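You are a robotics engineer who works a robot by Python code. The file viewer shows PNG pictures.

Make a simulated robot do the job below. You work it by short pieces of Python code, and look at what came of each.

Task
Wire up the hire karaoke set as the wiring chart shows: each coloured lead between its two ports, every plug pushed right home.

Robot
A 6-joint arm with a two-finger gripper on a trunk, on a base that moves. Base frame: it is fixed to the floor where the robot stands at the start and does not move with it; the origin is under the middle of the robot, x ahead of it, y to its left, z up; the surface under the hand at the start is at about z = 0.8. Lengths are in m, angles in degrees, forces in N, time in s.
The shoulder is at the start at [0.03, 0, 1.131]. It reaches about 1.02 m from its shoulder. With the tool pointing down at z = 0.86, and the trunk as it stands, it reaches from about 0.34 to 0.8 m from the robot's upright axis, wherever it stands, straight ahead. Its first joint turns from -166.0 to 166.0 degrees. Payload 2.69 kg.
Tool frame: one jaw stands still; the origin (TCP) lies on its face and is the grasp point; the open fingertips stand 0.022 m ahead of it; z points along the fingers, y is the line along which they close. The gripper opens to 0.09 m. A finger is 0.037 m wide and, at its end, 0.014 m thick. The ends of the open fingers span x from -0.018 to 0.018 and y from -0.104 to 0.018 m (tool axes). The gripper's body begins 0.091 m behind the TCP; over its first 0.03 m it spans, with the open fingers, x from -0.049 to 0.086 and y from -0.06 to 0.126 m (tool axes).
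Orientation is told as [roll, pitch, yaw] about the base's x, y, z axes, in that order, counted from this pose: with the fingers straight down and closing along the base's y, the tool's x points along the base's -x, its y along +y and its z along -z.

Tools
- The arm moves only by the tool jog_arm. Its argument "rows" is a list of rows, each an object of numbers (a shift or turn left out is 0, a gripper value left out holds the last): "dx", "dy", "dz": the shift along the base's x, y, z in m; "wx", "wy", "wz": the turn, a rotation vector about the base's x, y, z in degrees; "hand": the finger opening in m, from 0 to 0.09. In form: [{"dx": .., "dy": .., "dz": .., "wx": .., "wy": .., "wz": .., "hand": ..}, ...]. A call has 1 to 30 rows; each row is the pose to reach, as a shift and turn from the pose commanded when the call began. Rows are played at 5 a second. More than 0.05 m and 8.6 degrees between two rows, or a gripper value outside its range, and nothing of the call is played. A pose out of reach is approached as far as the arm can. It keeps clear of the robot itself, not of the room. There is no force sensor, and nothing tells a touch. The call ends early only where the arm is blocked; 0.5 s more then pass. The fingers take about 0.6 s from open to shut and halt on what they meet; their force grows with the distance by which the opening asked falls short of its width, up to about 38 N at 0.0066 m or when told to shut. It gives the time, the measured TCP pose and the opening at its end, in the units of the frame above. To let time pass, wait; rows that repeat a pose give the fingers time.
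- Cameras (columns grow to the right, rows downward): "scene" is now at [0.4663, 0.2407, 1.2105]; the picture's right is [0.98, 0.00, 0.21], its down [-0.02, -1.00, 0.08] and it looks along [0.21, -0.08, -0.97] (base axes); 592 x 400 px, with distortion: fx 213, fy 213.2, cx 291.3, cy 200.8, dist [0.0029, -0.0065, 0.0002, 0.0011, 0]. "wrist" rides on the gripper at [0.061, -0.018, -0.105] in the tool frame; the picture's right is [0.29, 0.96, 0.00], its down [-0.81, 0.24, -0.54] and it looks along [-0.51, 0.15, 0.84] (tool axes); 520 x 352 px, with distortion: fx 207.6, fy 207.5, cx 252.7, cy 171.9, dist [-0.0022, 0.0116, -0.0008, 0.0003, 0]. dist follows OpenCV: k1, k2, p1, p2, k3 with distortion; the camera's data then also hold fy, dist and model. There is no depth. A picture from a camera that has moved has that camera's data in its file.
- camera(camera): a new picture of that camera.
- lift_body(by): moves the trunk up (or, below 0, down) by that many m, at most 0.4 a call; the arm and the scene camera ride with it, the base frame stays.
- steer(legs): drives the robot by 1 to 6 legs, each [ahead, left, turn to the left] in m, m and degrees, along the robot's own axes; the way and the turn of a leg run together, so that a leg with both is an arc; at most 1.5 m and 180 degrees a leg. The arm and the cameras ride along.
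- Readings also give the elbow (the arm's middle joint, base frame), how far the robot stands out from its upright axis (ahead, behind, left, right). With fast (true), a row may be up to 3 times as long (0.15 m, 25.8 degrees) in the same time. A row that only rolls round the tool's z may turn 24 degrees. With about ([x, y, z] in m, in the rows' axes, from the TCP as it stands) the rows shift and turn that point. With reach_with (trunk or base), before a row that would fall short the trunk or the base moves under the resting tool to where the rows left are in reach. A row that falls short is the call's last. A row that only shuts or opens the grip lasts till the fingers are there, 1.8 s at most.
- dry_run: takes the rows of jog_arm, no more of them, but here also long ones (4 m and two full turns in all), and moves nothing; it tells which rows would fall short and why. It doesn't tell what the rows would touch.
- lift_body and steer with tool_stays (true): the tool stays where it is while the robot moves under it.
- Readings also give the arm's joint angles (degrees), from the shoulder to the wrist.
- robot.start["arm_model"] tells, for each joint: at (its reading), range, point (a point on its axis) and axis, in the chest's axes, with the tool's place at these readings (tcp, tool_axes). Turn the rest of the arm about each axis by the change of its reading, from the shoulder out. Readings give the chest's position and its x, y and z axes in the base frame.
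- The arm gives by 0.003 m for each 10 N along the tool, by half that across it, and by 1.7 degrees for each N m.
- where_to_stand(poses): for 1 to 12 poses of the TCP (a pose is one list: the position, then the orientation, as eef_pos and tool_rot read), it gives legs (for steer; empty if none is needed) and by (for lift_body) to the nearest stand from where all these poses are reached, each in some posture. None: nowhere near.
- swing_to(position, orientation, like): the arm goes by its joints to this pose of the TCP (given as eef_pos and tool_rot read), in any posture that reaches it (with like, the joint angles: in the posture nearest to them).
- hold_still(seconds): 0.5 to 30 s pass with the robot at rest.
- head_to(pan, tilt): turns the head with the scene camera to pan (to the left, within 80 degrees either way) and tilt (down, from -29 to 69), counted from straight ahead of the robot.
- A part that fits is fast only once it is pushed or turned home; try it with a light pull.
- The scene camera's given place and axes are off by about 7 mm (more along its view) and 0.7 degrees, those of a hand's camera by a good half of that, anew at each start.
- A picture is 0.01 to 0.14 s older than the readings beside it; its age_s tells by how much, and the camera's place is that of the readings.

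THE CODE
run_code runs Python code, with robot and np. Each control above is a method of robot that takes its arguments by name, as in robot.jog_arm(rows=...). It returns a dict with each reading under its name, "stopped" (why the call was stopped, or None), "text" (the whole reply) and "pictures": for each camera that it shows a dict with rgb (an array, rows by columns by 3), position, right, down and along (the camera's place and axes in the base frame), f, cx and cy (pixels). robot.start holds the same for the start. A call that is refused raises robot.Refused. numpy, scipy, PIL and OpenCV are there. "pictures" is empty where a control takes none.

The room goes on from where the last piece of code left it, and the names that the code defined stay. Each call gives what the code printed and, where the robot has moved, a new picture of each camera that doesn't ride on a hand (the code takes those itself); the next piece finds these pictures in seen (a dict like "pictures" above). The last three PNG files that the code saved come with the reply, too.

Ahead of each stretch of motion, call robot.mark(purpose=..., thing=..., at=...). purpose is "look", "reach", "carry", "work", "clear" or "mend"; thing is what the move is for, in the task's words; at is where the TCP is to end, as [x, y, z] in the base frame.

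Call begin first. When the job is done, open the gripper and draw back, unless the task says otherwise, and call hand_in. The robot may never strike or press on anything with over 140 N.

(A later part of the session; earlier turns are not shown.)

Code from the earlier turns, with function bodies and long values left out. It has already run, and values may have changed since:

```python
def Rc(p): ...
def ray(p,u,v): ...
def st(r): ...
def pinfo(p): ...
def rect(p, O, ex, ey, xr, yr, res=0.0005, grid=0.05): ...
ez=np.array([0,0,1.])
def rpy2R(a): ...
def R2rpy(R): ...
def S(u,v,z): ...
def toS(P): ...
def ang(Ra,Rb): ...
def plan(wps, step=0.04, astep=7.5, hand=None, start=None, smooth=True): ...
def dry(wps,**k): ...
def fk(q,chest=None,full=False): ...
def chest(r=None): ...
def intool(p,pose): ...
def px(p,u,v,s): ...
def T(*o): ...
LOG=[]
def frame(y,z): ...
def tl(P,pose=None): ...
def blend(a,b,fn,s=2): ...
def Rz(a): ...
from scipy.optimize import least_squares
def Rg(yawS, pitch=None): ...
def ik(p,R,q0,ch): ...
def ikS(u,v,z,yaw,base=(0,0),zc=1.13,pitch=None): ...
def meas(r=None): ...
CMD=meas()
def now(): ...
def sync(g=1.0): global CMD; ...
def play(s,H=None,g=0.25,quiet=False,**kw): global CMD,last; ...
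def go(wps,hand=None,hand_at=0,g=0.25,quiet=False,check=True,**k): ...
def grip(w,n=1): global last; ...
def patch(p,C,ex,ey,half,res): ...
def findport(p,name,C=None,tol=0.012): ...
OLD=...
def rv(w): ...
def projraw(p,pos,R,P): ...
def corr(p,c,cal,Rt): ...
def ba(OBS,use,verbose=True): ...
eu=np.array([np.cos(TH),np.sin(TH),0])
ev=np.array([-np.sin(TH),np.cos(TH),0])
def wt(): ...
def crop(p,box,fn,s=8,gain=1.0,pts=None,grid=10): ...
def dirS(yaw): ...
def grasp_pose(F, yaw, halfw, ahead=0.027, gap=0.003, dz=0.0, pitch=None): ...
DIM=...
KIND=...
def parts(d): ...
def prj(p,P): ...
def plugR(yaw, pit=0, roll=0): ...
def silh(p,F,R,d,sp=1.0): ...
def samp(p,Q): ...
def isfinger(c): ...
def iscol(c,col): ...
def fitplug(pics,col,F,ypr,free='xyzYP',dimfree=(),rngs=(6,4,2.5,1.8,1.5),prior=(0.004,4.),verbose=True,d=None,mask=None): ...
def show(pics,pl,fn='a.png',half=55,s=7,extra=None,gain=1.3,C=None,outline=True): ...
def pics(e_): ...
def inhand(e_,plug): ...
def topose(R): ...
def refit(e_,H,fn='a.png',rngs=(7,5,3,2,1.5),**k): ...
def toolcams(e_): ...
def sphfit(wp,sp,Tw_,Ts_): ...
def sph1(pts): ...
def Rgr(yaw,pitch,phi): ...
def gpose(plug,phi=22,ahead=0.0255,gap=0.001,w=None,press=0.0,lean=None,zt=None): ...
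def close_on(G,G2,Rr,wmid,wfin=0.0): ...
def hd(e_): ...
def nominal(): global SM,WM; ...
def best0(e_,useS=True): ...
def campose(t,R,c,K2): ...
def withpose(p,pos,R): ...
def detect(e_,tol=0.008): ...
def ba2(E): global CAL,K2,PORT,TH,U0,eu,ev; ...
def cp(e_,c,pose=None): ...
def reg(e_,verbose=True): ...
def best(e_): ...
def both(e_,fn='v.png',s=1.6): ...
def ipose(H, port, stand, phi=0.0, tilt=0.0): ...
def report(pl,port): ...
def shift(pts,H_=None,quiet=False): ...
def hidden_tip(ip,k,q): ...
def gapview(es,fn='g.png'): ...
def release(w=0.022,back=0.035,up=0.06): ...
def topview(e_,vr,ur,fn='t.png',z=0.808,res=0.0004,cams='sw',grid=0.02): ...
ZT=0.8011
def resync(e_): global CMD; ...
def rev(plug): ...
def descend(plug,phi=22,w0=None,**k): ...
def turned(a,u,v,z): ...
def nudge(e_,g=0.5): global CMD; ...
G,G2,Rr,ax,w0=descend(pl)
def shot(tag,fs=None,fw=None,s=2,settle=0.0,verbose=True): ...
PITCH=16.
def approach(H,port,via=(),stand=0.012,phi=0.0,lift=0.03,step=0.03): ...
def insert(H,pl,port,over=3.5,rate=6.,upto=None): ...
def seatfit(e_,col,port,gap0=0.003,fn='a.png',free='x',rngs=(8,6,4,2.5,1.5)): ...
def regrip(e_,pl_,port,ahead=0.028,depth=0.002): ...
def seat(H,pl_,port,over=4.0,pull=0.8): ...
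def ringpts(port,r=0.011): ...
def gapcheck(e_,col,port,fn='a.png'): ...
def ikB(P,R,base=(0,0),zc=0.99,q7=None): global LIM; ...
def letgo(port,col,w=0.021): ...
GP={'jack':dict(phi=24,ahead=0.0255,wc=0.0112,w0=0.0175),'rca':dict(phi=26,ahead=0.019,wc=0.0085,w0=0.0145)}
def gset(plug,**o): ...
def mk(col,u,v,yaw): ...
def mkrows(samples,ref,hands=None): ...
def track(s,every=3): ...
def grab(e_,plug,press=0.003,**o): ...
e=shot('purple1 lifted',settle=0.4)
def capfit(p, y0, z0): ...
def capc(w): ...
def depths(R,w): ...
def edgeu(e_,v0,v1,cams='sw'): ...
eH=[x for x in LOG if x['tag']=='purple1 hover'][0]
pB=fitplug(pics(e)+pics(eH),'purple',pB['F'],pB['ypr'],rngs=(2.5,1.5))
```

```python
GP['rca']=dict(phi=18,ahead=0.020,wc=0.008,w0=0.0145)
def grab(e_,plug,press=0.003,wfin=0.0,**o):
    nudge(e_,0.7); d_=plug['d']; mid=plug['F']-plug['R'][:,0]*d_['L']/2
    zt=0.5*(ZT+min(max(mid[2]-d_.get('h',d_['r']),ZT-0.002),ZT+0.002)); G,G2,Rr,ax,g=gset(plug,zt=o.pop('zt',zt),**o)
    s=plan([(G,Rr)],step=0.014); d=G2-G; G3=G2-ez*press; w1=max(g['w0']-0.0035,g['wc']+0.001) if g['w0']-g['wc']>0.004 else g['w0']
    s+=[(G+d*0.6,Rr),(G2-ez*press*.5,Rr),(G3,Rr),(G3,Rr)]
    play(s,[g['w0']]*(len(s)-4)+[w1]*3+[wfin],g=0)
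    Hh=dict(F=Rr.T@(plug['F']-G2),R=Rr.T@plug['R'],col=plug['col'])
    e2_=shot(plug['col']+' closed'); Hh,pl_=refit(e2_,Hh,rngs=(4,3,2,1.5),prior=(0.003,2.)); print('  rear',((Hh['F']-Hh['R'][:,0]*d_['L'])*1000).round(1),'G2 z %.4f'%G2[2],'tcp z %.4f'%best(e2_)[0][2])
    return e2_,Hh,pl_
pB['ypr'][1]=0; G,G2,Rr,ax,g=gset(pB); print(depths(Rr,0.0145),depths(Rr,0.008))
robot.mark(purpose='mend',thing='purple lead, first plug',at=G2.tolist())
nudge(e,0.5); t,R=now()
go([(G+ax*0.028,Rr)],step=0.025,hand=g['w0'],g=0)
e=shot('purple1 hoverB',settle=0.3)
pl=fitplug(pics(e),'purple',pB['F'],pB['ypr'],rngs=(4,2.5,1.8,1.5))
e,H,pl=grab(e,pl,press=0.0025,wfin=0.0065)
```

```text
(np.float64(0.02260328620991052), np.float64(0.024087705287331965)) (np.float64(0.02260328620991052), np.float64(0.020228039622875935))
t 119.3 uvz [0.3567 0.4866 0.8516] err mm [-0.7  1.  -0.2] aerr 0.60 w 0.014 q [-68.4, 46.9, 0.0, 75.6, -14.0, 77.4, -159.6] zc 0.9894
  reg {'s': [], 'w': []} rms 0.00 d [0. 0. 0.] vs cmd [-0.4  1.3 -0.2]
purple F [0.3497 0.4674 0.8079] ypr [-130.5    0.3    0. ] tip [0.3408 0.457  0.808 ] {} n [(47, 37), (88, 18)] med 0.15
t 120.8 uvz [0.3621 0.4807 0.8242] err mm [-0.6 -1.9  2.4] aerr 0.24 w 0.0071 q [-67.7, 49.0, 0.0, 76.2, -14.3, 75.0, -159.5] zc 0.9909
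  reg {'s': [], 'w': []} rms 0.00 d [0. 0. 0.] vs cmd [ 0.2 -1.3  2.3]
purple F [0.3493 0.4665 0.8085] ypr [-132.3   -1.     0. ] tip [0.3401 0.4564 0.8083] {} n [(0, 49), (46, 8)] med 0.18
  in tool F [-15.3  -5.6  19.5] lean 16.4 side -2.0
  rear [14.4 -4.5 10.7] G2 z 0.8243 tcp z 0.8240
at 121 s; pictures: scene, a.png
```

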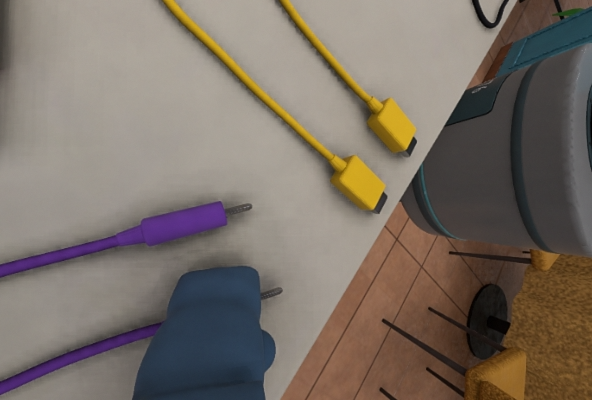

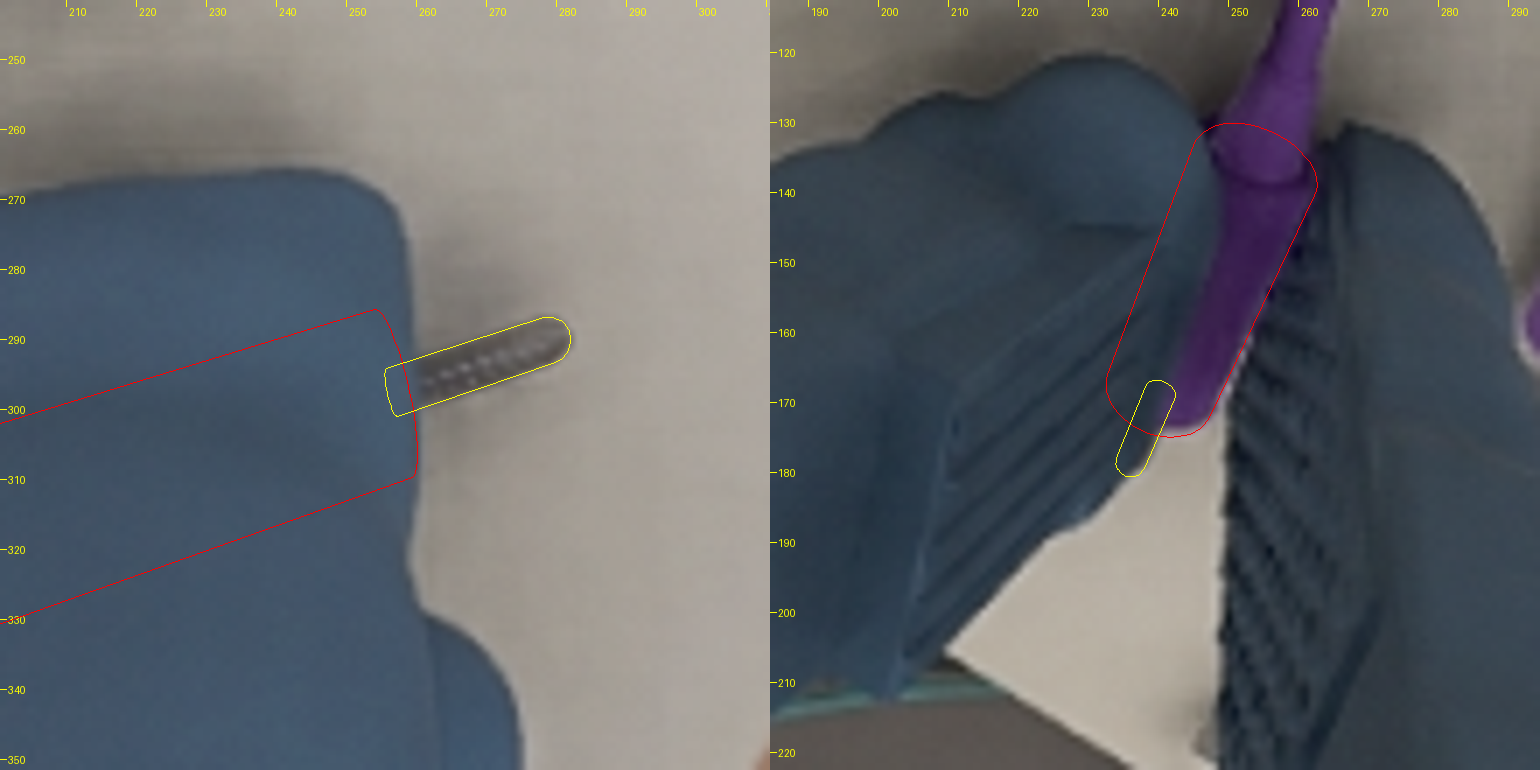

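```python
def slide_wps(e_,pl_,pts,dz=0.001):
    # pts: (u,v,yaw) of the plug body's centre; the hand keeps its height and lean
    t,R=now(); tb,Rb=best(e_); c=pl_['F']-pl_['R'][:,0]*pl_['d']['L']/2; off=tb-c; y0=pl_['ypr'][0]; out=[]
    for u,v,y in pts:
        Q=Rz(y-y0); P=S(u,v,0)+Q@off; P[2]=t[2]+dz; out.append((P,Q@R))
    return out
robot.mark(purpose='carry',thing='purple plug to the table edge',at=S(0.297,0.63,0.82).tolist())
go(slide_wps(e,pl,[(0.343,0.515,205),(0.328,0.565,145),(0.314,0.605,95),(0.311,0.63,90)]),step=0.015,astep=7.5,g=0)
e=shot('purple1 slid'); both(e); H,pl=refit(e,H,rngs=(7,5,3,2,1.5),prior=(0.004,3.)); edgeu(e,0.5,0.8);
```

```text
t 125.4 uvz [0.3128 0.6235 0.825 ] err mm [ 1.9 -1.9  2.2] aerr 0.27 w 0.004 q [-64.4, 49.3, 0.0, 75.4, 29.0, 55.1, -47.9] zc 0.9908
  reg {'s': [], 'w': []} rms 0.00 d [0. 0. 0.] vs cmd [ 1.9 -1.8  2.7]
purple F [0.3112 0.6417 0.811 ] ypr [88.9 13.5  0. ] tip [0.3115 0.655  0.8142] {} n [(0, 3), (25, 12)] med 0.41
  in tool F [-13.7  -3.4  18.5] lean 2.1 side 1.8
edge s 31 u 0.2934 sd 0.0029 v 0.500..0.800
edge w 24 u 0.2955 sd 0.0003 v 0.555..0.800
at 125 s; pictures: scene, v.png, a.png
```

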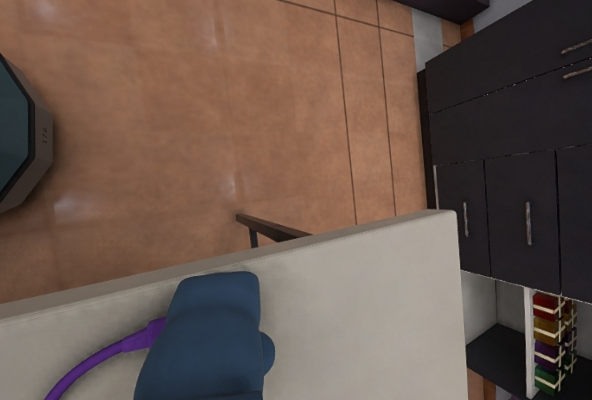

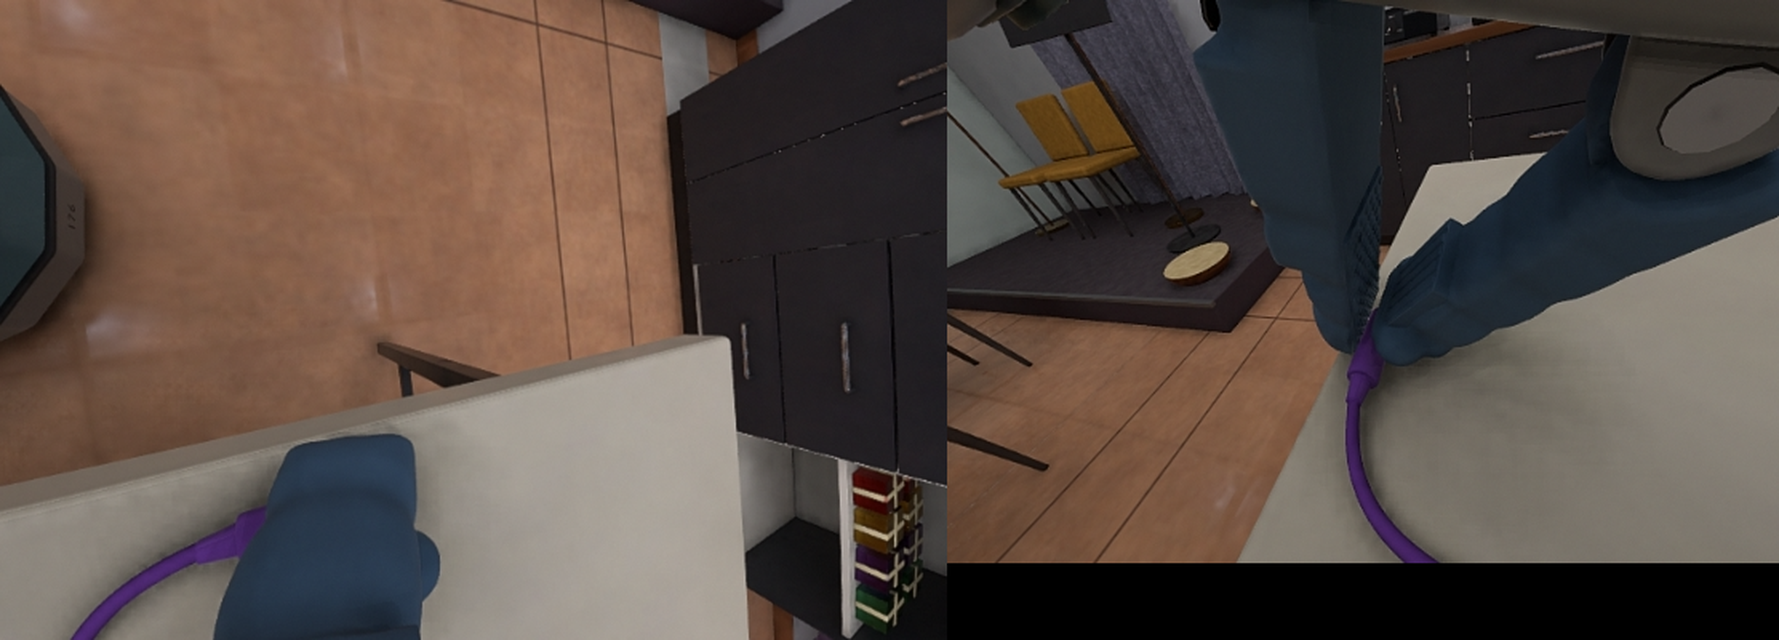

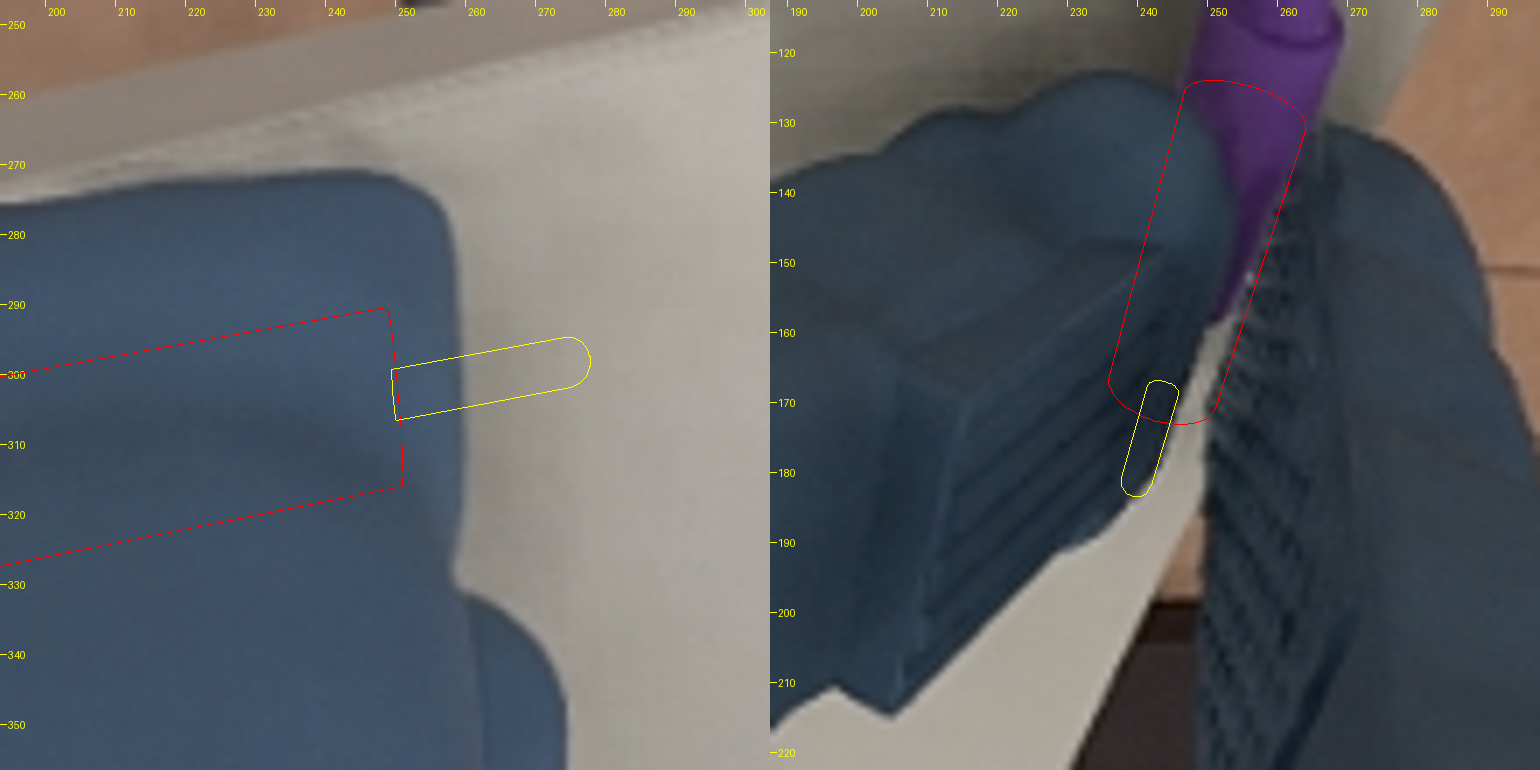

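```python
import inspect
names=['go','plan','play','shift','grip','now','sync','nudge','track','ikB','Rg','Rgr','shot','both','topview','crop','pics','cp','best','fitplug','show','mk','inhand','refit','gset','gpose','depths','capc','rev','grab','slide_wps','edgeu','ipose','approach','report','insert','seatfit','regrip','seat','gapcheck','hidden_tip','letgo']
print(GP,DIM,KIND,PITCH)
e=shot('purple look'); both(e)
print(toS(best(e)[0]), toS(CMD[0]))
```

```text
{'jack': {'phi': 24, 'ahead': 0.0255, 'wc': 0.0112, 'w0': 0.0175}, 'rca': {'phi': 18, 'ahead': 0.02, 'wc': 0.008, 'w0': 0.0145}} {'jack': {'L': 0.031, 'r': 0.0073, 'T': 0.03, 't': 0.0031}, 'rca': {'L': 0.031, 'r': 0.0056, 'T': 0.0136, 't': 0.0016}, 'hdmi': {'L': 0.03, 'r': 0.0093, 'h': 0.0058, 'T': 0.0087, 't': 0.0068, 'k': 0.0027}, 'usb': {'L': 0.032, 'r': 0.01, 'h': 0.006, 'T': 0.011, 't': 0.006, 'k': 0.0022}} {'green': 'jack', 'blue': 'jack', 'pink': 'jack', 'black': 'jack', 'purple': 'rca', 'orange': 'rca', 'red': 'rca', 'white': 'rca', 'yellow': 'hdmi', 'grey': 'usb'} 16.0
  reg {'s': [], 'w': []} rms 0.00 d [0. 0. 0.] vs cmd [ 1.9 -1.8  2.7]
[0.3128 0.6236 0.8255] [0.3109 0.6254 0.8228]
at 125 s; pictures: v.png
```

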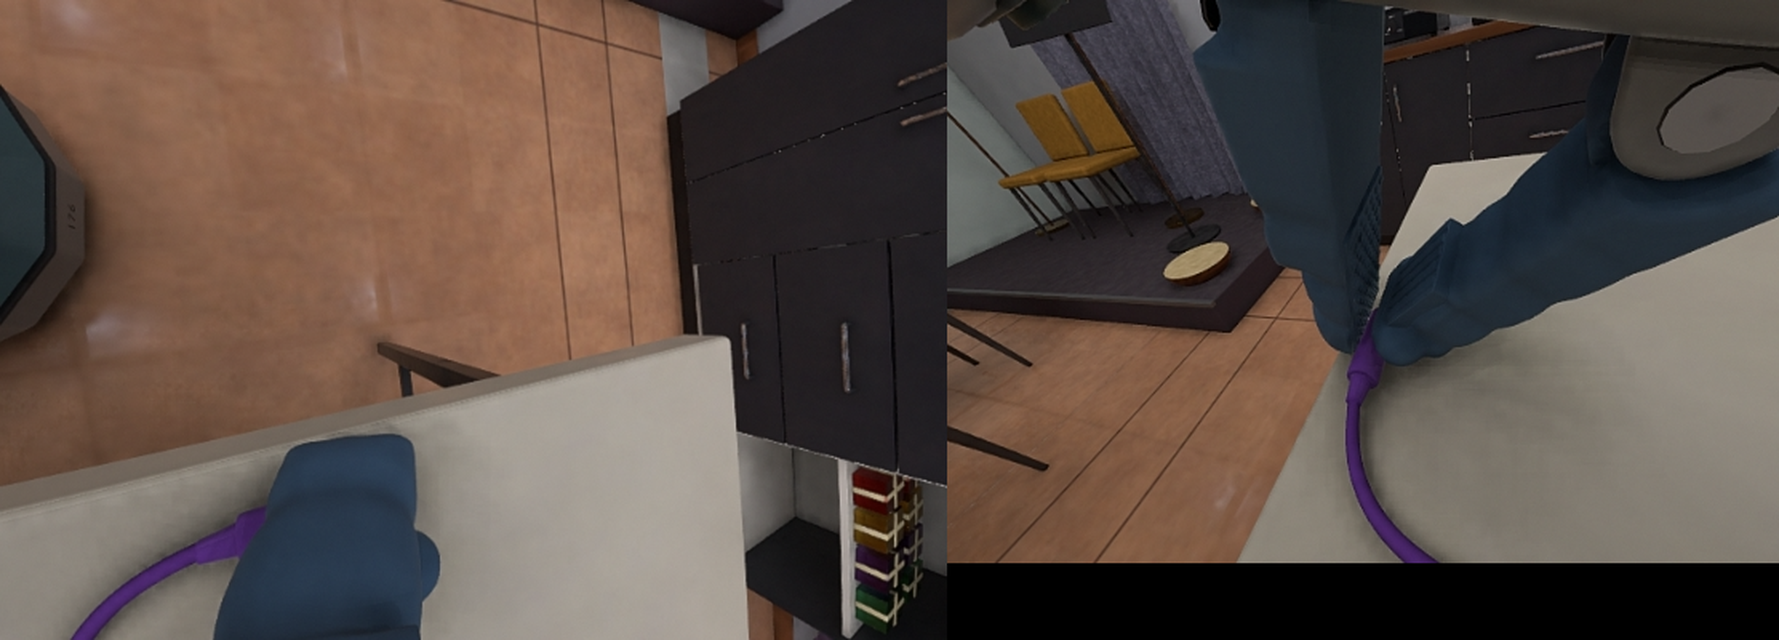

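```python
pl=mk('purple',0.311,0.632,90)
pl=fitplug(pics(e),'purple',pl['F'],pl['ypr'],free='xyY',rngs=(5,3,2,1.5),mask=hidden_tip)
show(pics(e),pl,half=45,s=8)
edgeu(e,0.52,0.8)
H=inhand(e,pl); print(H['F']*1000, H['R'][:,0])
topview(e,(0.54,0.68),(0.28,0.36),res=0.0002,z=0.8067)
```

```text
purple F [0.3117 0.6304 0.8067] ypr [91.7  0.   0. ] tip [0.3113 0.644  0.8067] {} n [(17, 0), (67, 0)] med 0.46
edge s 31 u 0.2934 sd 0.0026 v 0.560..0.800
edge w 24 u 0.2954 sd 0.0003 v 0.555..0.800
[-1.6668 -4.8966 19.3308] [-0.9623  0.0036  0.2719]
at 125 s; pictures: a.png, t.png
```

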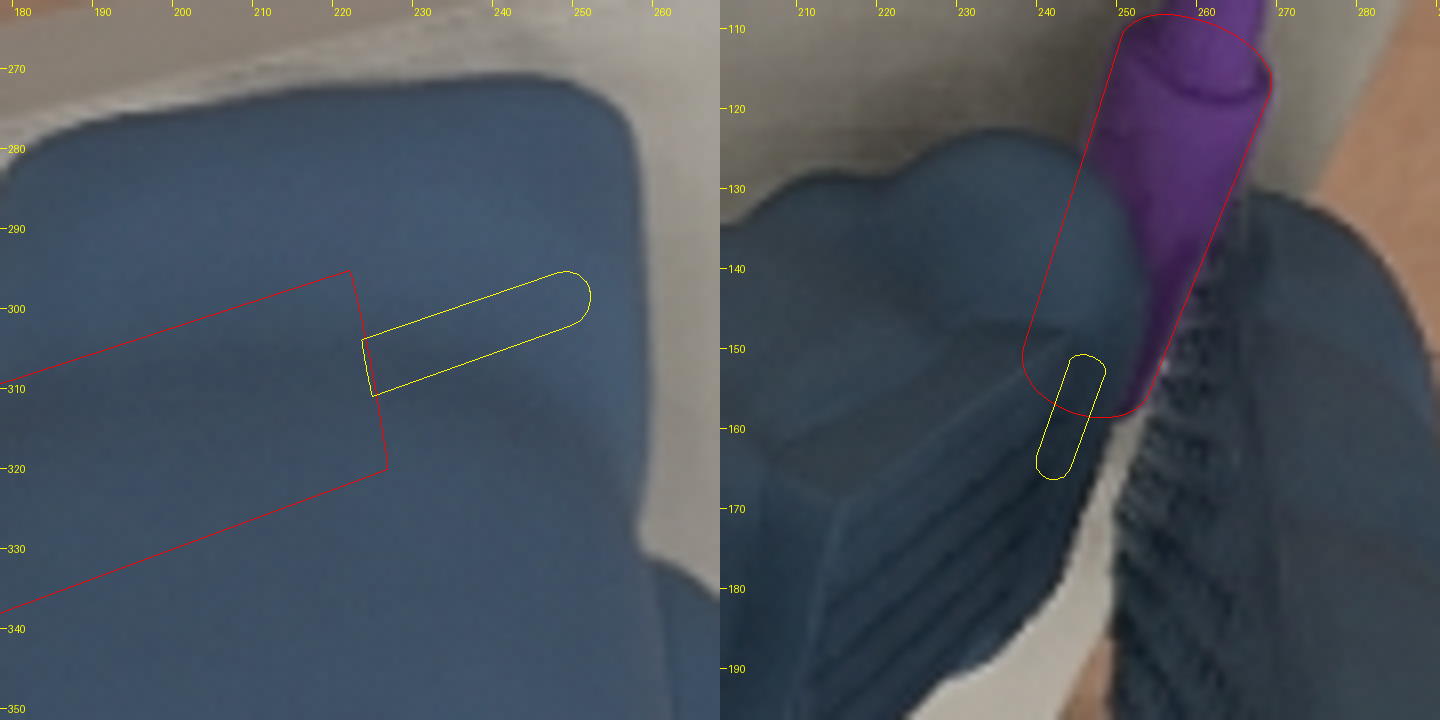

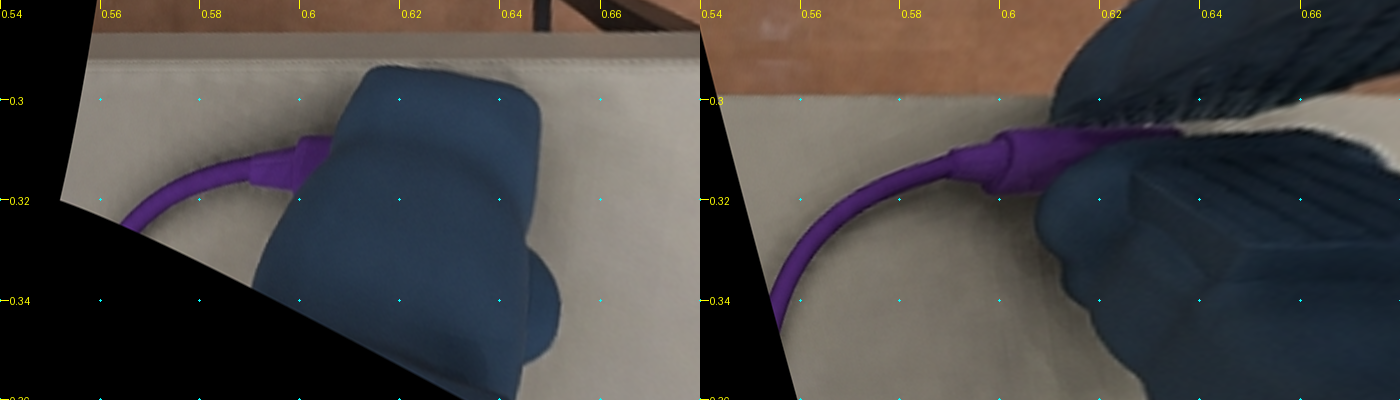

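```python
def barpos(t,R,w,x=0.0143):
    y,z=capc(w); return t+R@np.array([x,y,z-0.001])
t,R=best(e)
b=toS(barpos(t+S(0,0,-0.001),R,0.0095)); print('bar',b)
hd_=np.sqrt(0.0139**2-(b[2]-0.8067)**2); print('slack',b[0]-hd_-0.312)
du=(0.2985+hd_-b[0])*1000; print(du)
robot.mark(purpose='carry',thing='purple plug to the table edge for a deep grip',at=(CMD[0]+S(du/1000,0,0)).tolist())
shift([(0,0,0.5),(du*0.2,0,0.7),(du*0.5,0,0.7),(du*0.8,0,0.7),(du+1.9,0,0.7)],[0.0095]*5)
e=shot('purple at edge',settle=0.2); both(e)
pl=fitplug(pics(e),'purple',S(0.300,0.630,0.8067),[90,0,0],free='xyY',rngs=(8,5,3,2,1.5),mask=hidden_tip)
show(pics(e),pl,half=45,s=8)
edgeu(e,0.52,0.8)
topview(e,(0.54,0.68),(0.27,0.35),res=0.0002,z=0.8067)
```

```text
bar [0.33   0.6111 0.8117]
slack 0.005025019547269083
-18.525019547269096
t 127.2 uvz [0.2949 0.6251 0.8249] err mm [ 0.6 -0.3  1.4] aerr 0.22 w 0.0098 q [-65.7, 48.0, 0.0, 78.1, 30.0, 53.2, -48.3] zc 0.9902
  reg {'s': [], 'w': []} rms 0.00 d [0. 0. 0.] vs cmd [ 0.9 -1.   1.1]
purple F [0.2936 0.6335 0.8067] ypr [95.9  0.   0. ] tip [0.2922 0.6471 0.8067] {} n [(3, 0), (77, 0)] med 0.45
edge s 22 u 0.2846 sd 0.0032 v 0.590..0.800
edge w 21 u 0.2950 sd 0.0002 v 0.695..0.800
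at 127 s; pictures: scene, v.png, a.png, t.png
```

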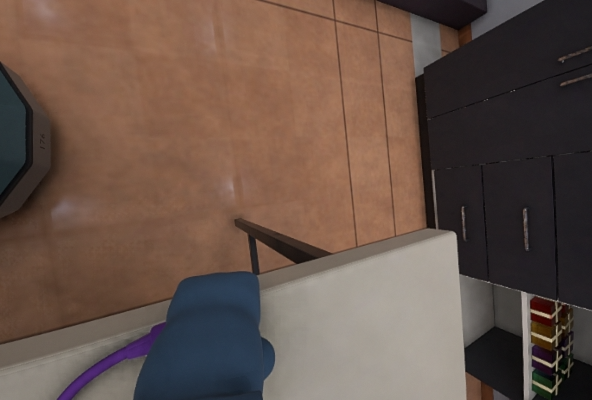

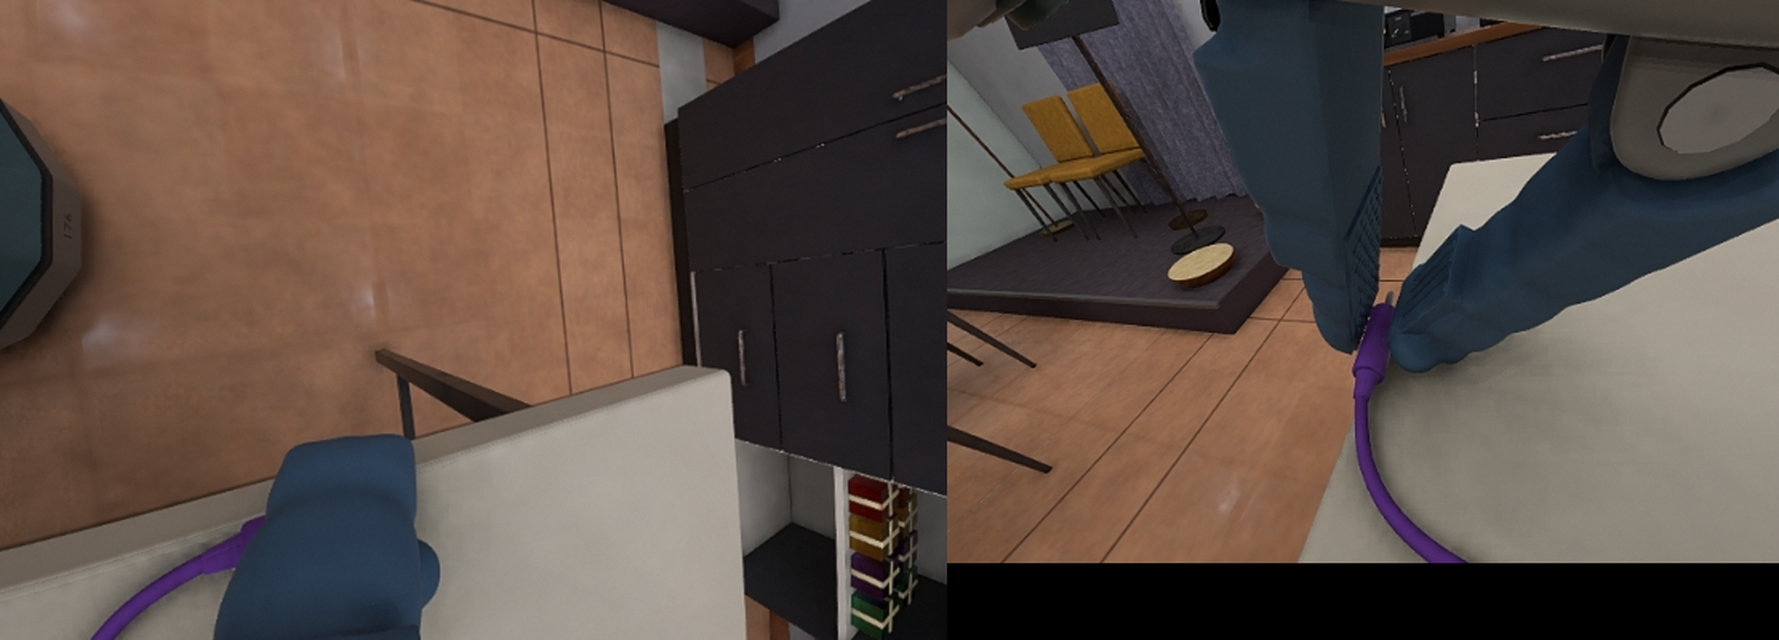

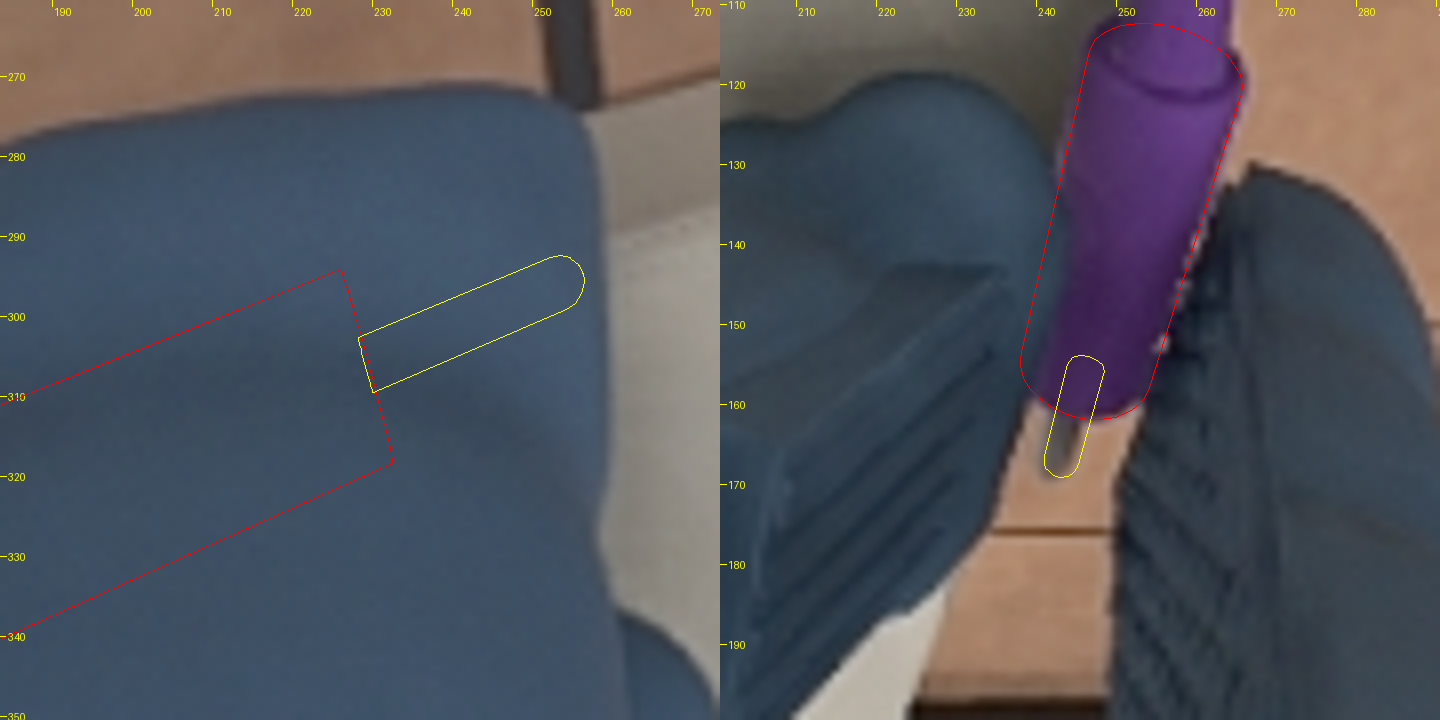

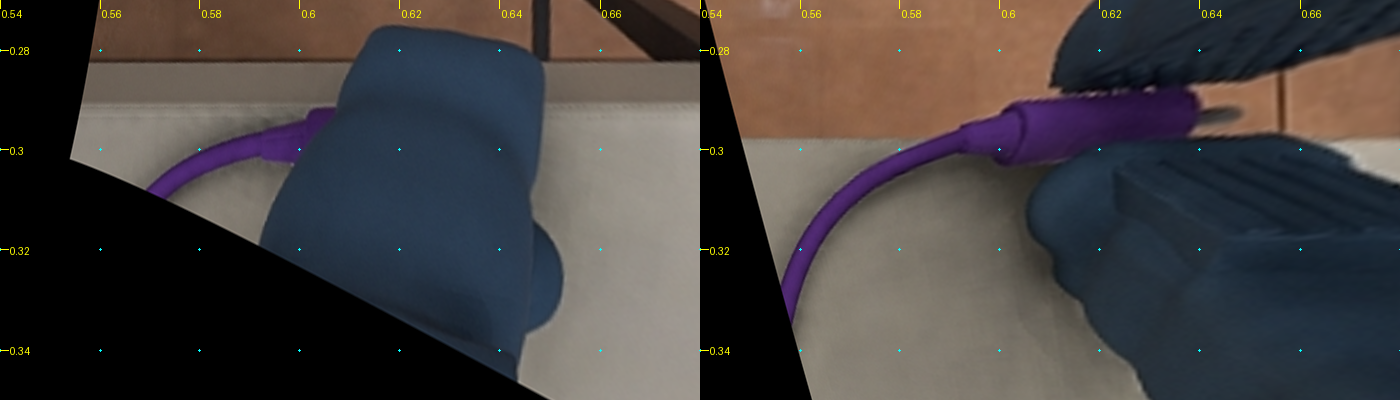

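```python
def edge_pose(uc,zc_,v,phi,w,ztl,yaw=90,lean=16,r=0.0056,up=0.0):
    R=Rgr(yaw,lean,phi); z=ztl+depths(R,w)[1]+up; ph=np.radians(phi)
    lam=(r+(zc_-z)*np.sin(ph))/np.cos(ph)
    P=S(uc,v,0)+dirS(yaw+90)*lam; P[2]=z; return P,R
nudge(e,0.6); t,R=now(); ts=toS(t); print(ts)
print(toS(edge_pose(0.2945,0.8081,ts[1],18,0.0098,0.8025)[0]))
s=[]
for f,phi,w in [(0.12,15,0.0135),(0.35,9,0.0135),(0.6,2,0.0135),(0.85,-5,0.0135),(1,-10,0.0135),(1,-12,0.0135)]:
    s.append(edge_pose(0.2945+0.0017*(18-phi)/30,0.8081,ts[1]+(0.607-ts[1])*f,phi,w,0.8025,up=0.0008 if phi>-11 else -0.0003)); print(toS(s[-1][0]))
print(robot.dry_run(rows=mkrows(s,CMD))['text'][:300]); track(s,1)
```

```text
[0.2948 0.6248 0.8241]
[0.2937 0.6248 0.8238]
[0.2936 0.6227 0.8257]
[0.2918 0.6186 0.8234]
[0.2902 0.6141 0.8206]
[0.2893 0.6097 0.8177]
[0.2891 0.607  0.8155]
[0.2893 0.607  0.8135]
every row is in reach
0 [0.294 0.623 0.826] [-66.  47.   0.  80.  28.  50. -46.] 0.0
1 [0.292 0.619 0.823] [-68.  44.   0.  84.  23.  43. -43.] 0.0
2 [0.29  0.614 0.821] [-70.  42.   0.  88.  15.  37. -37.] 0.0
3 [0.289 0.61  0.818] [-73.  41.   0.  92.   4.  30. -28.] 0.0
4 [0.289 0.607 0.815] [-74.  40.   0.  95.  -6.  27. -18.] 0.0
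5 [0.289 0.607 0.814] [-75.  40.   0.  95. -11.  26. -14.] 0.0
at 127 s; pictures: scene
```

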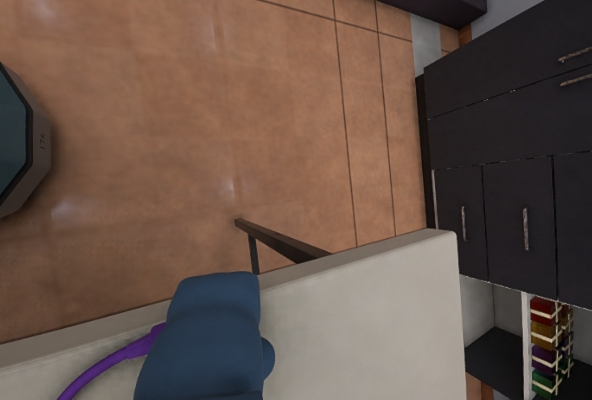

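```python
s=[]
N=10
for i in range(1,N+1):
    x=i/N; f=x*x*(3-2*x)*0.5+x*0.5; phi=18-30*f
    s.append(edge_pose(0.2953+0.0012*f,0.8081,ts[1]+(0.607-ts[1])*f,phi,0.0098+0.0037*min(1,x*4),0.8025,up=0.0007 if i<N else -0.0002))
robot.mark(purpose='reach',thing='purple plug (deep grip at the table edge)',at=s[-1][0].tolist())
play(s,[0.0135]*N,g=0)
e=shot('purple edge open',settle=0.2); both(e)
pl=fitplug(pics(e),'purple',S(0.296,0.632,0.8081),[92,0,0],free='xyzYP',rngs=(8,5,3,2,1.5))
show(pics(e),pl,half=55,s=7)
H=inhand(e,pl); print(H['F']*1000, H['R'][:,0])
topview(e,(0.54,0.68),(0.27,0.35),res=0.0002,z=0.808)
```

```text
t 129.5 uvz [0.2877 0.6047 0.8147] err mm [-1.9 -2.3  1.1] aerr 0.36 w 0.0134 q [-75.4, 39.5, 0.0, 96.0, -11.9, 25.3, -13.3] zc 0.9897
  reg {'s': [], 'w': []} rms 0.00 d [0. 0. 0.] vs cmd [-1.4 -1.5  0.6]
purple F [0.2941 0.6217 0.8085] ypr [94.3 -5.6  0. ] tip [0.2931 0.6352 0.8071] {} n [(0, 27), (60, 6)] med 0.29
[-13.5567  -4.596   11.1374] [-0.931   0.0895  0.3538]
at 130 s; pictures: scene, v.png, a.png, t.png
```

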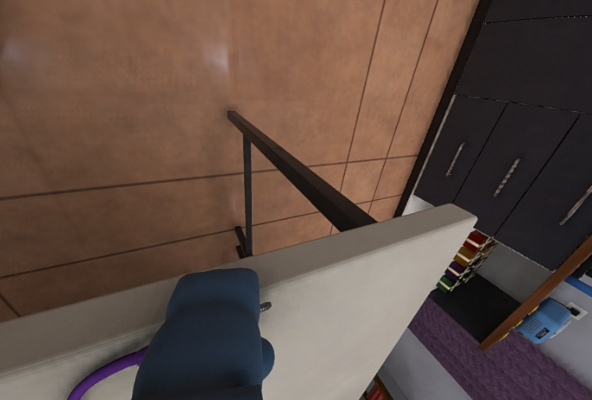

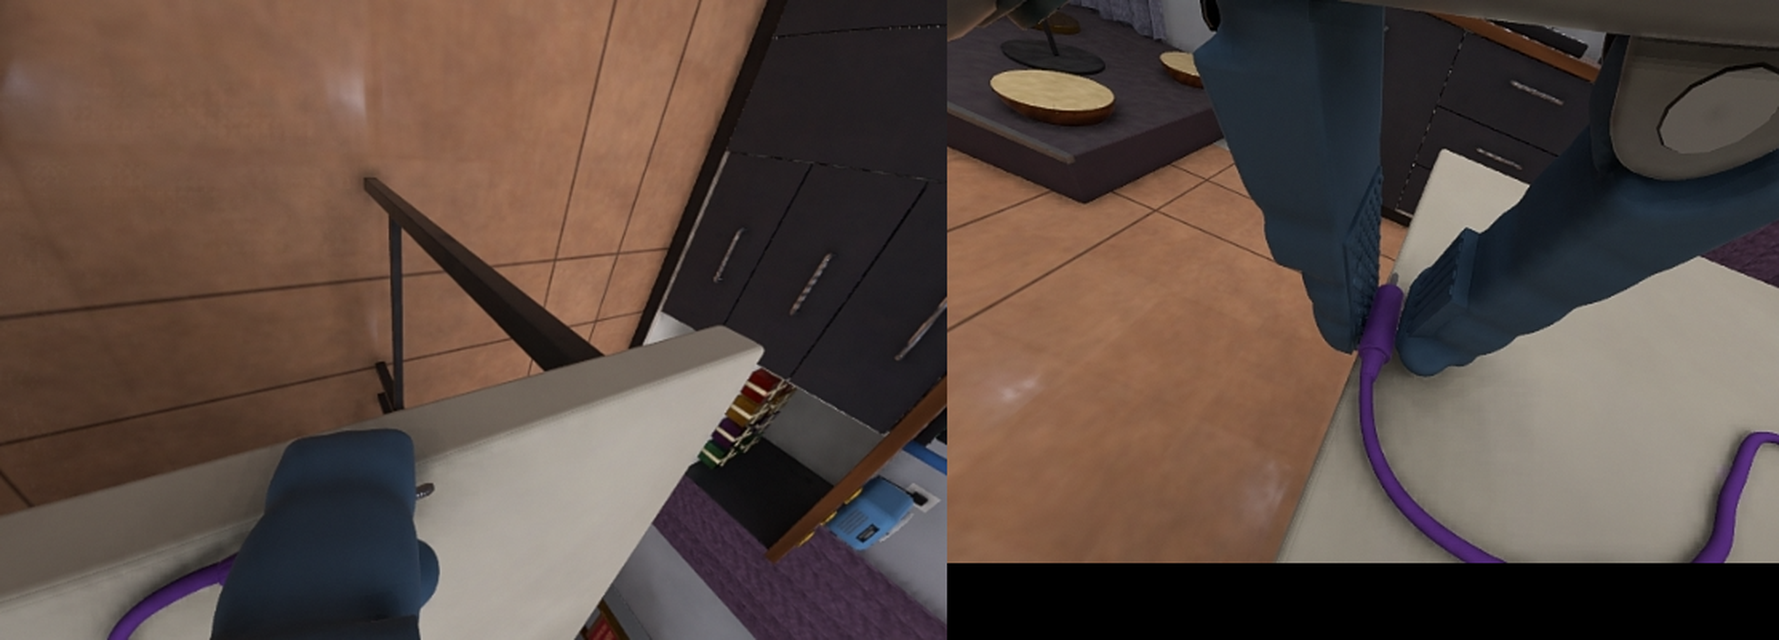

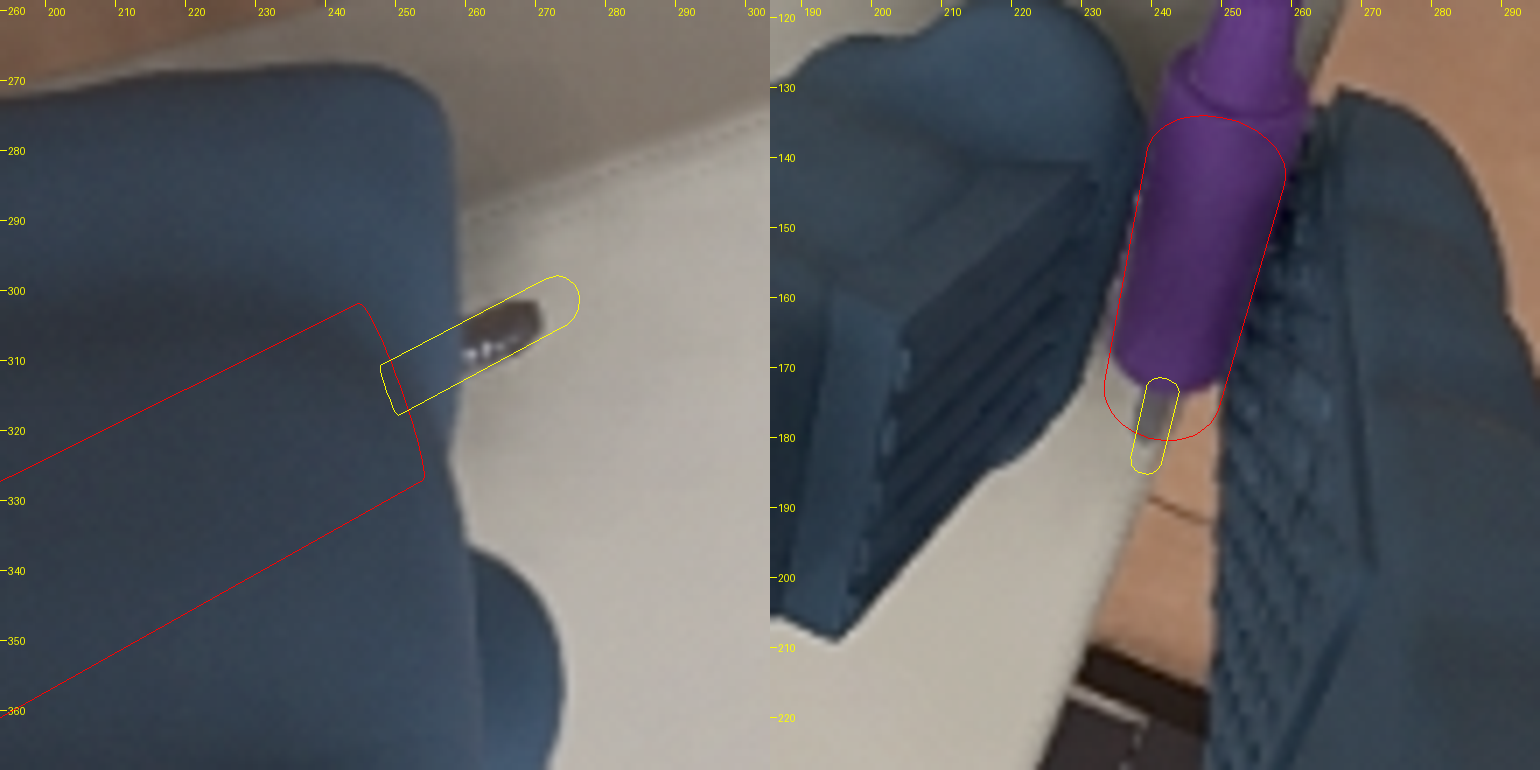

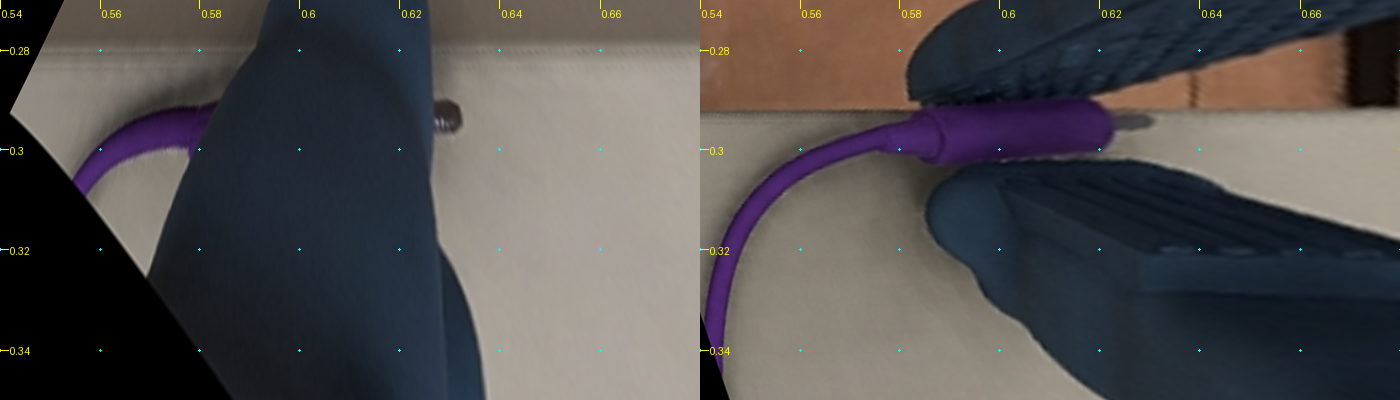

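```python
nudge(e,0.7); t,R=now(); ts=toS(t); print(ts)
w=0.017; s=[]
for uc,v,phi,up in [(0.2962,0.6052,-9,0.0008),(0.2978,0.6052,-6,0.0008),(0.2988,0.6052,-5,0.0008),(0.2988,0.6052,-5,0.0008),(0.2972,0.605,-7.5,0.0008),(0.296,0.604,-10,0.0008),(0.296,0.599,-10.5,0.0008),(0.296,0.5945,-11,0.0004),(0.296,0.593,-11,-0.0002)]:
    s.append(edge_pose(uc,0.8081,v,phi,w,0.8025,up=up)); print(toS(s[-1][0]))
robot.mark(purpose='mend',thing='purple plug (shift the grip back)',at=s[-1][0].tolist())
play(s,[w]*len(s),g=0)
e=shot('purple edge open2',settle=0.2); both(e)
pl=fitplug(pics(e),'purple',S(0.298,0.617,0.8081),[92,0,0],free='xyzY',rngs=(10,7,5,3,2,1.5))
show(pics(e),pl,half=55,s=7)
H=inhand(e,pl); print(H['F']*1000, H['R'][:,0])
topview(e,(0.54,0.68),(0.27,0.35),res=0.0002,z=0.808)
```

```text
[0.2886 0.606  0.8141]
[0.2892 0.6052 0.8164]
[0.2911 0.6052 0.8178]
[0.2923 0.6052 0.8183]
[0.2923 0.6052 0.8183]
[0.2904 0.605  0.8171]
[0.2889 0.604  0.8159]
[0.2889 0.599  0.8156]
[0.289  0.5945 0.815 ]
[0.2891 0.593  0.8144]
t 131.8 uvz [0.289  0.5934 0.8141] err mm [-0.1  0.4 -0.3] aerr 0.58 w 0.0172 q [-74.4, 38.4, 0.0, 97.9, -8.6, 24.8, -16.0] zc 0.9897
  reg {'s': [], 'w': []} rms 0.00 d [0. 0. 0.] vs cmd [ 0.1  0.4 -0.5]
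purple F [0.2956 0.6018 0.8108] ypr [103.4   0.    0. ] tip [0.2924 0.615  0.8108] {} n [(0, 10), (97, 19)] med 0.25
[-6.9948 -5.6042  6.3478] [-0.9449  0.2349  0.2279]
at 132 s; pictures: scene, v.png, a.png, t.png
```

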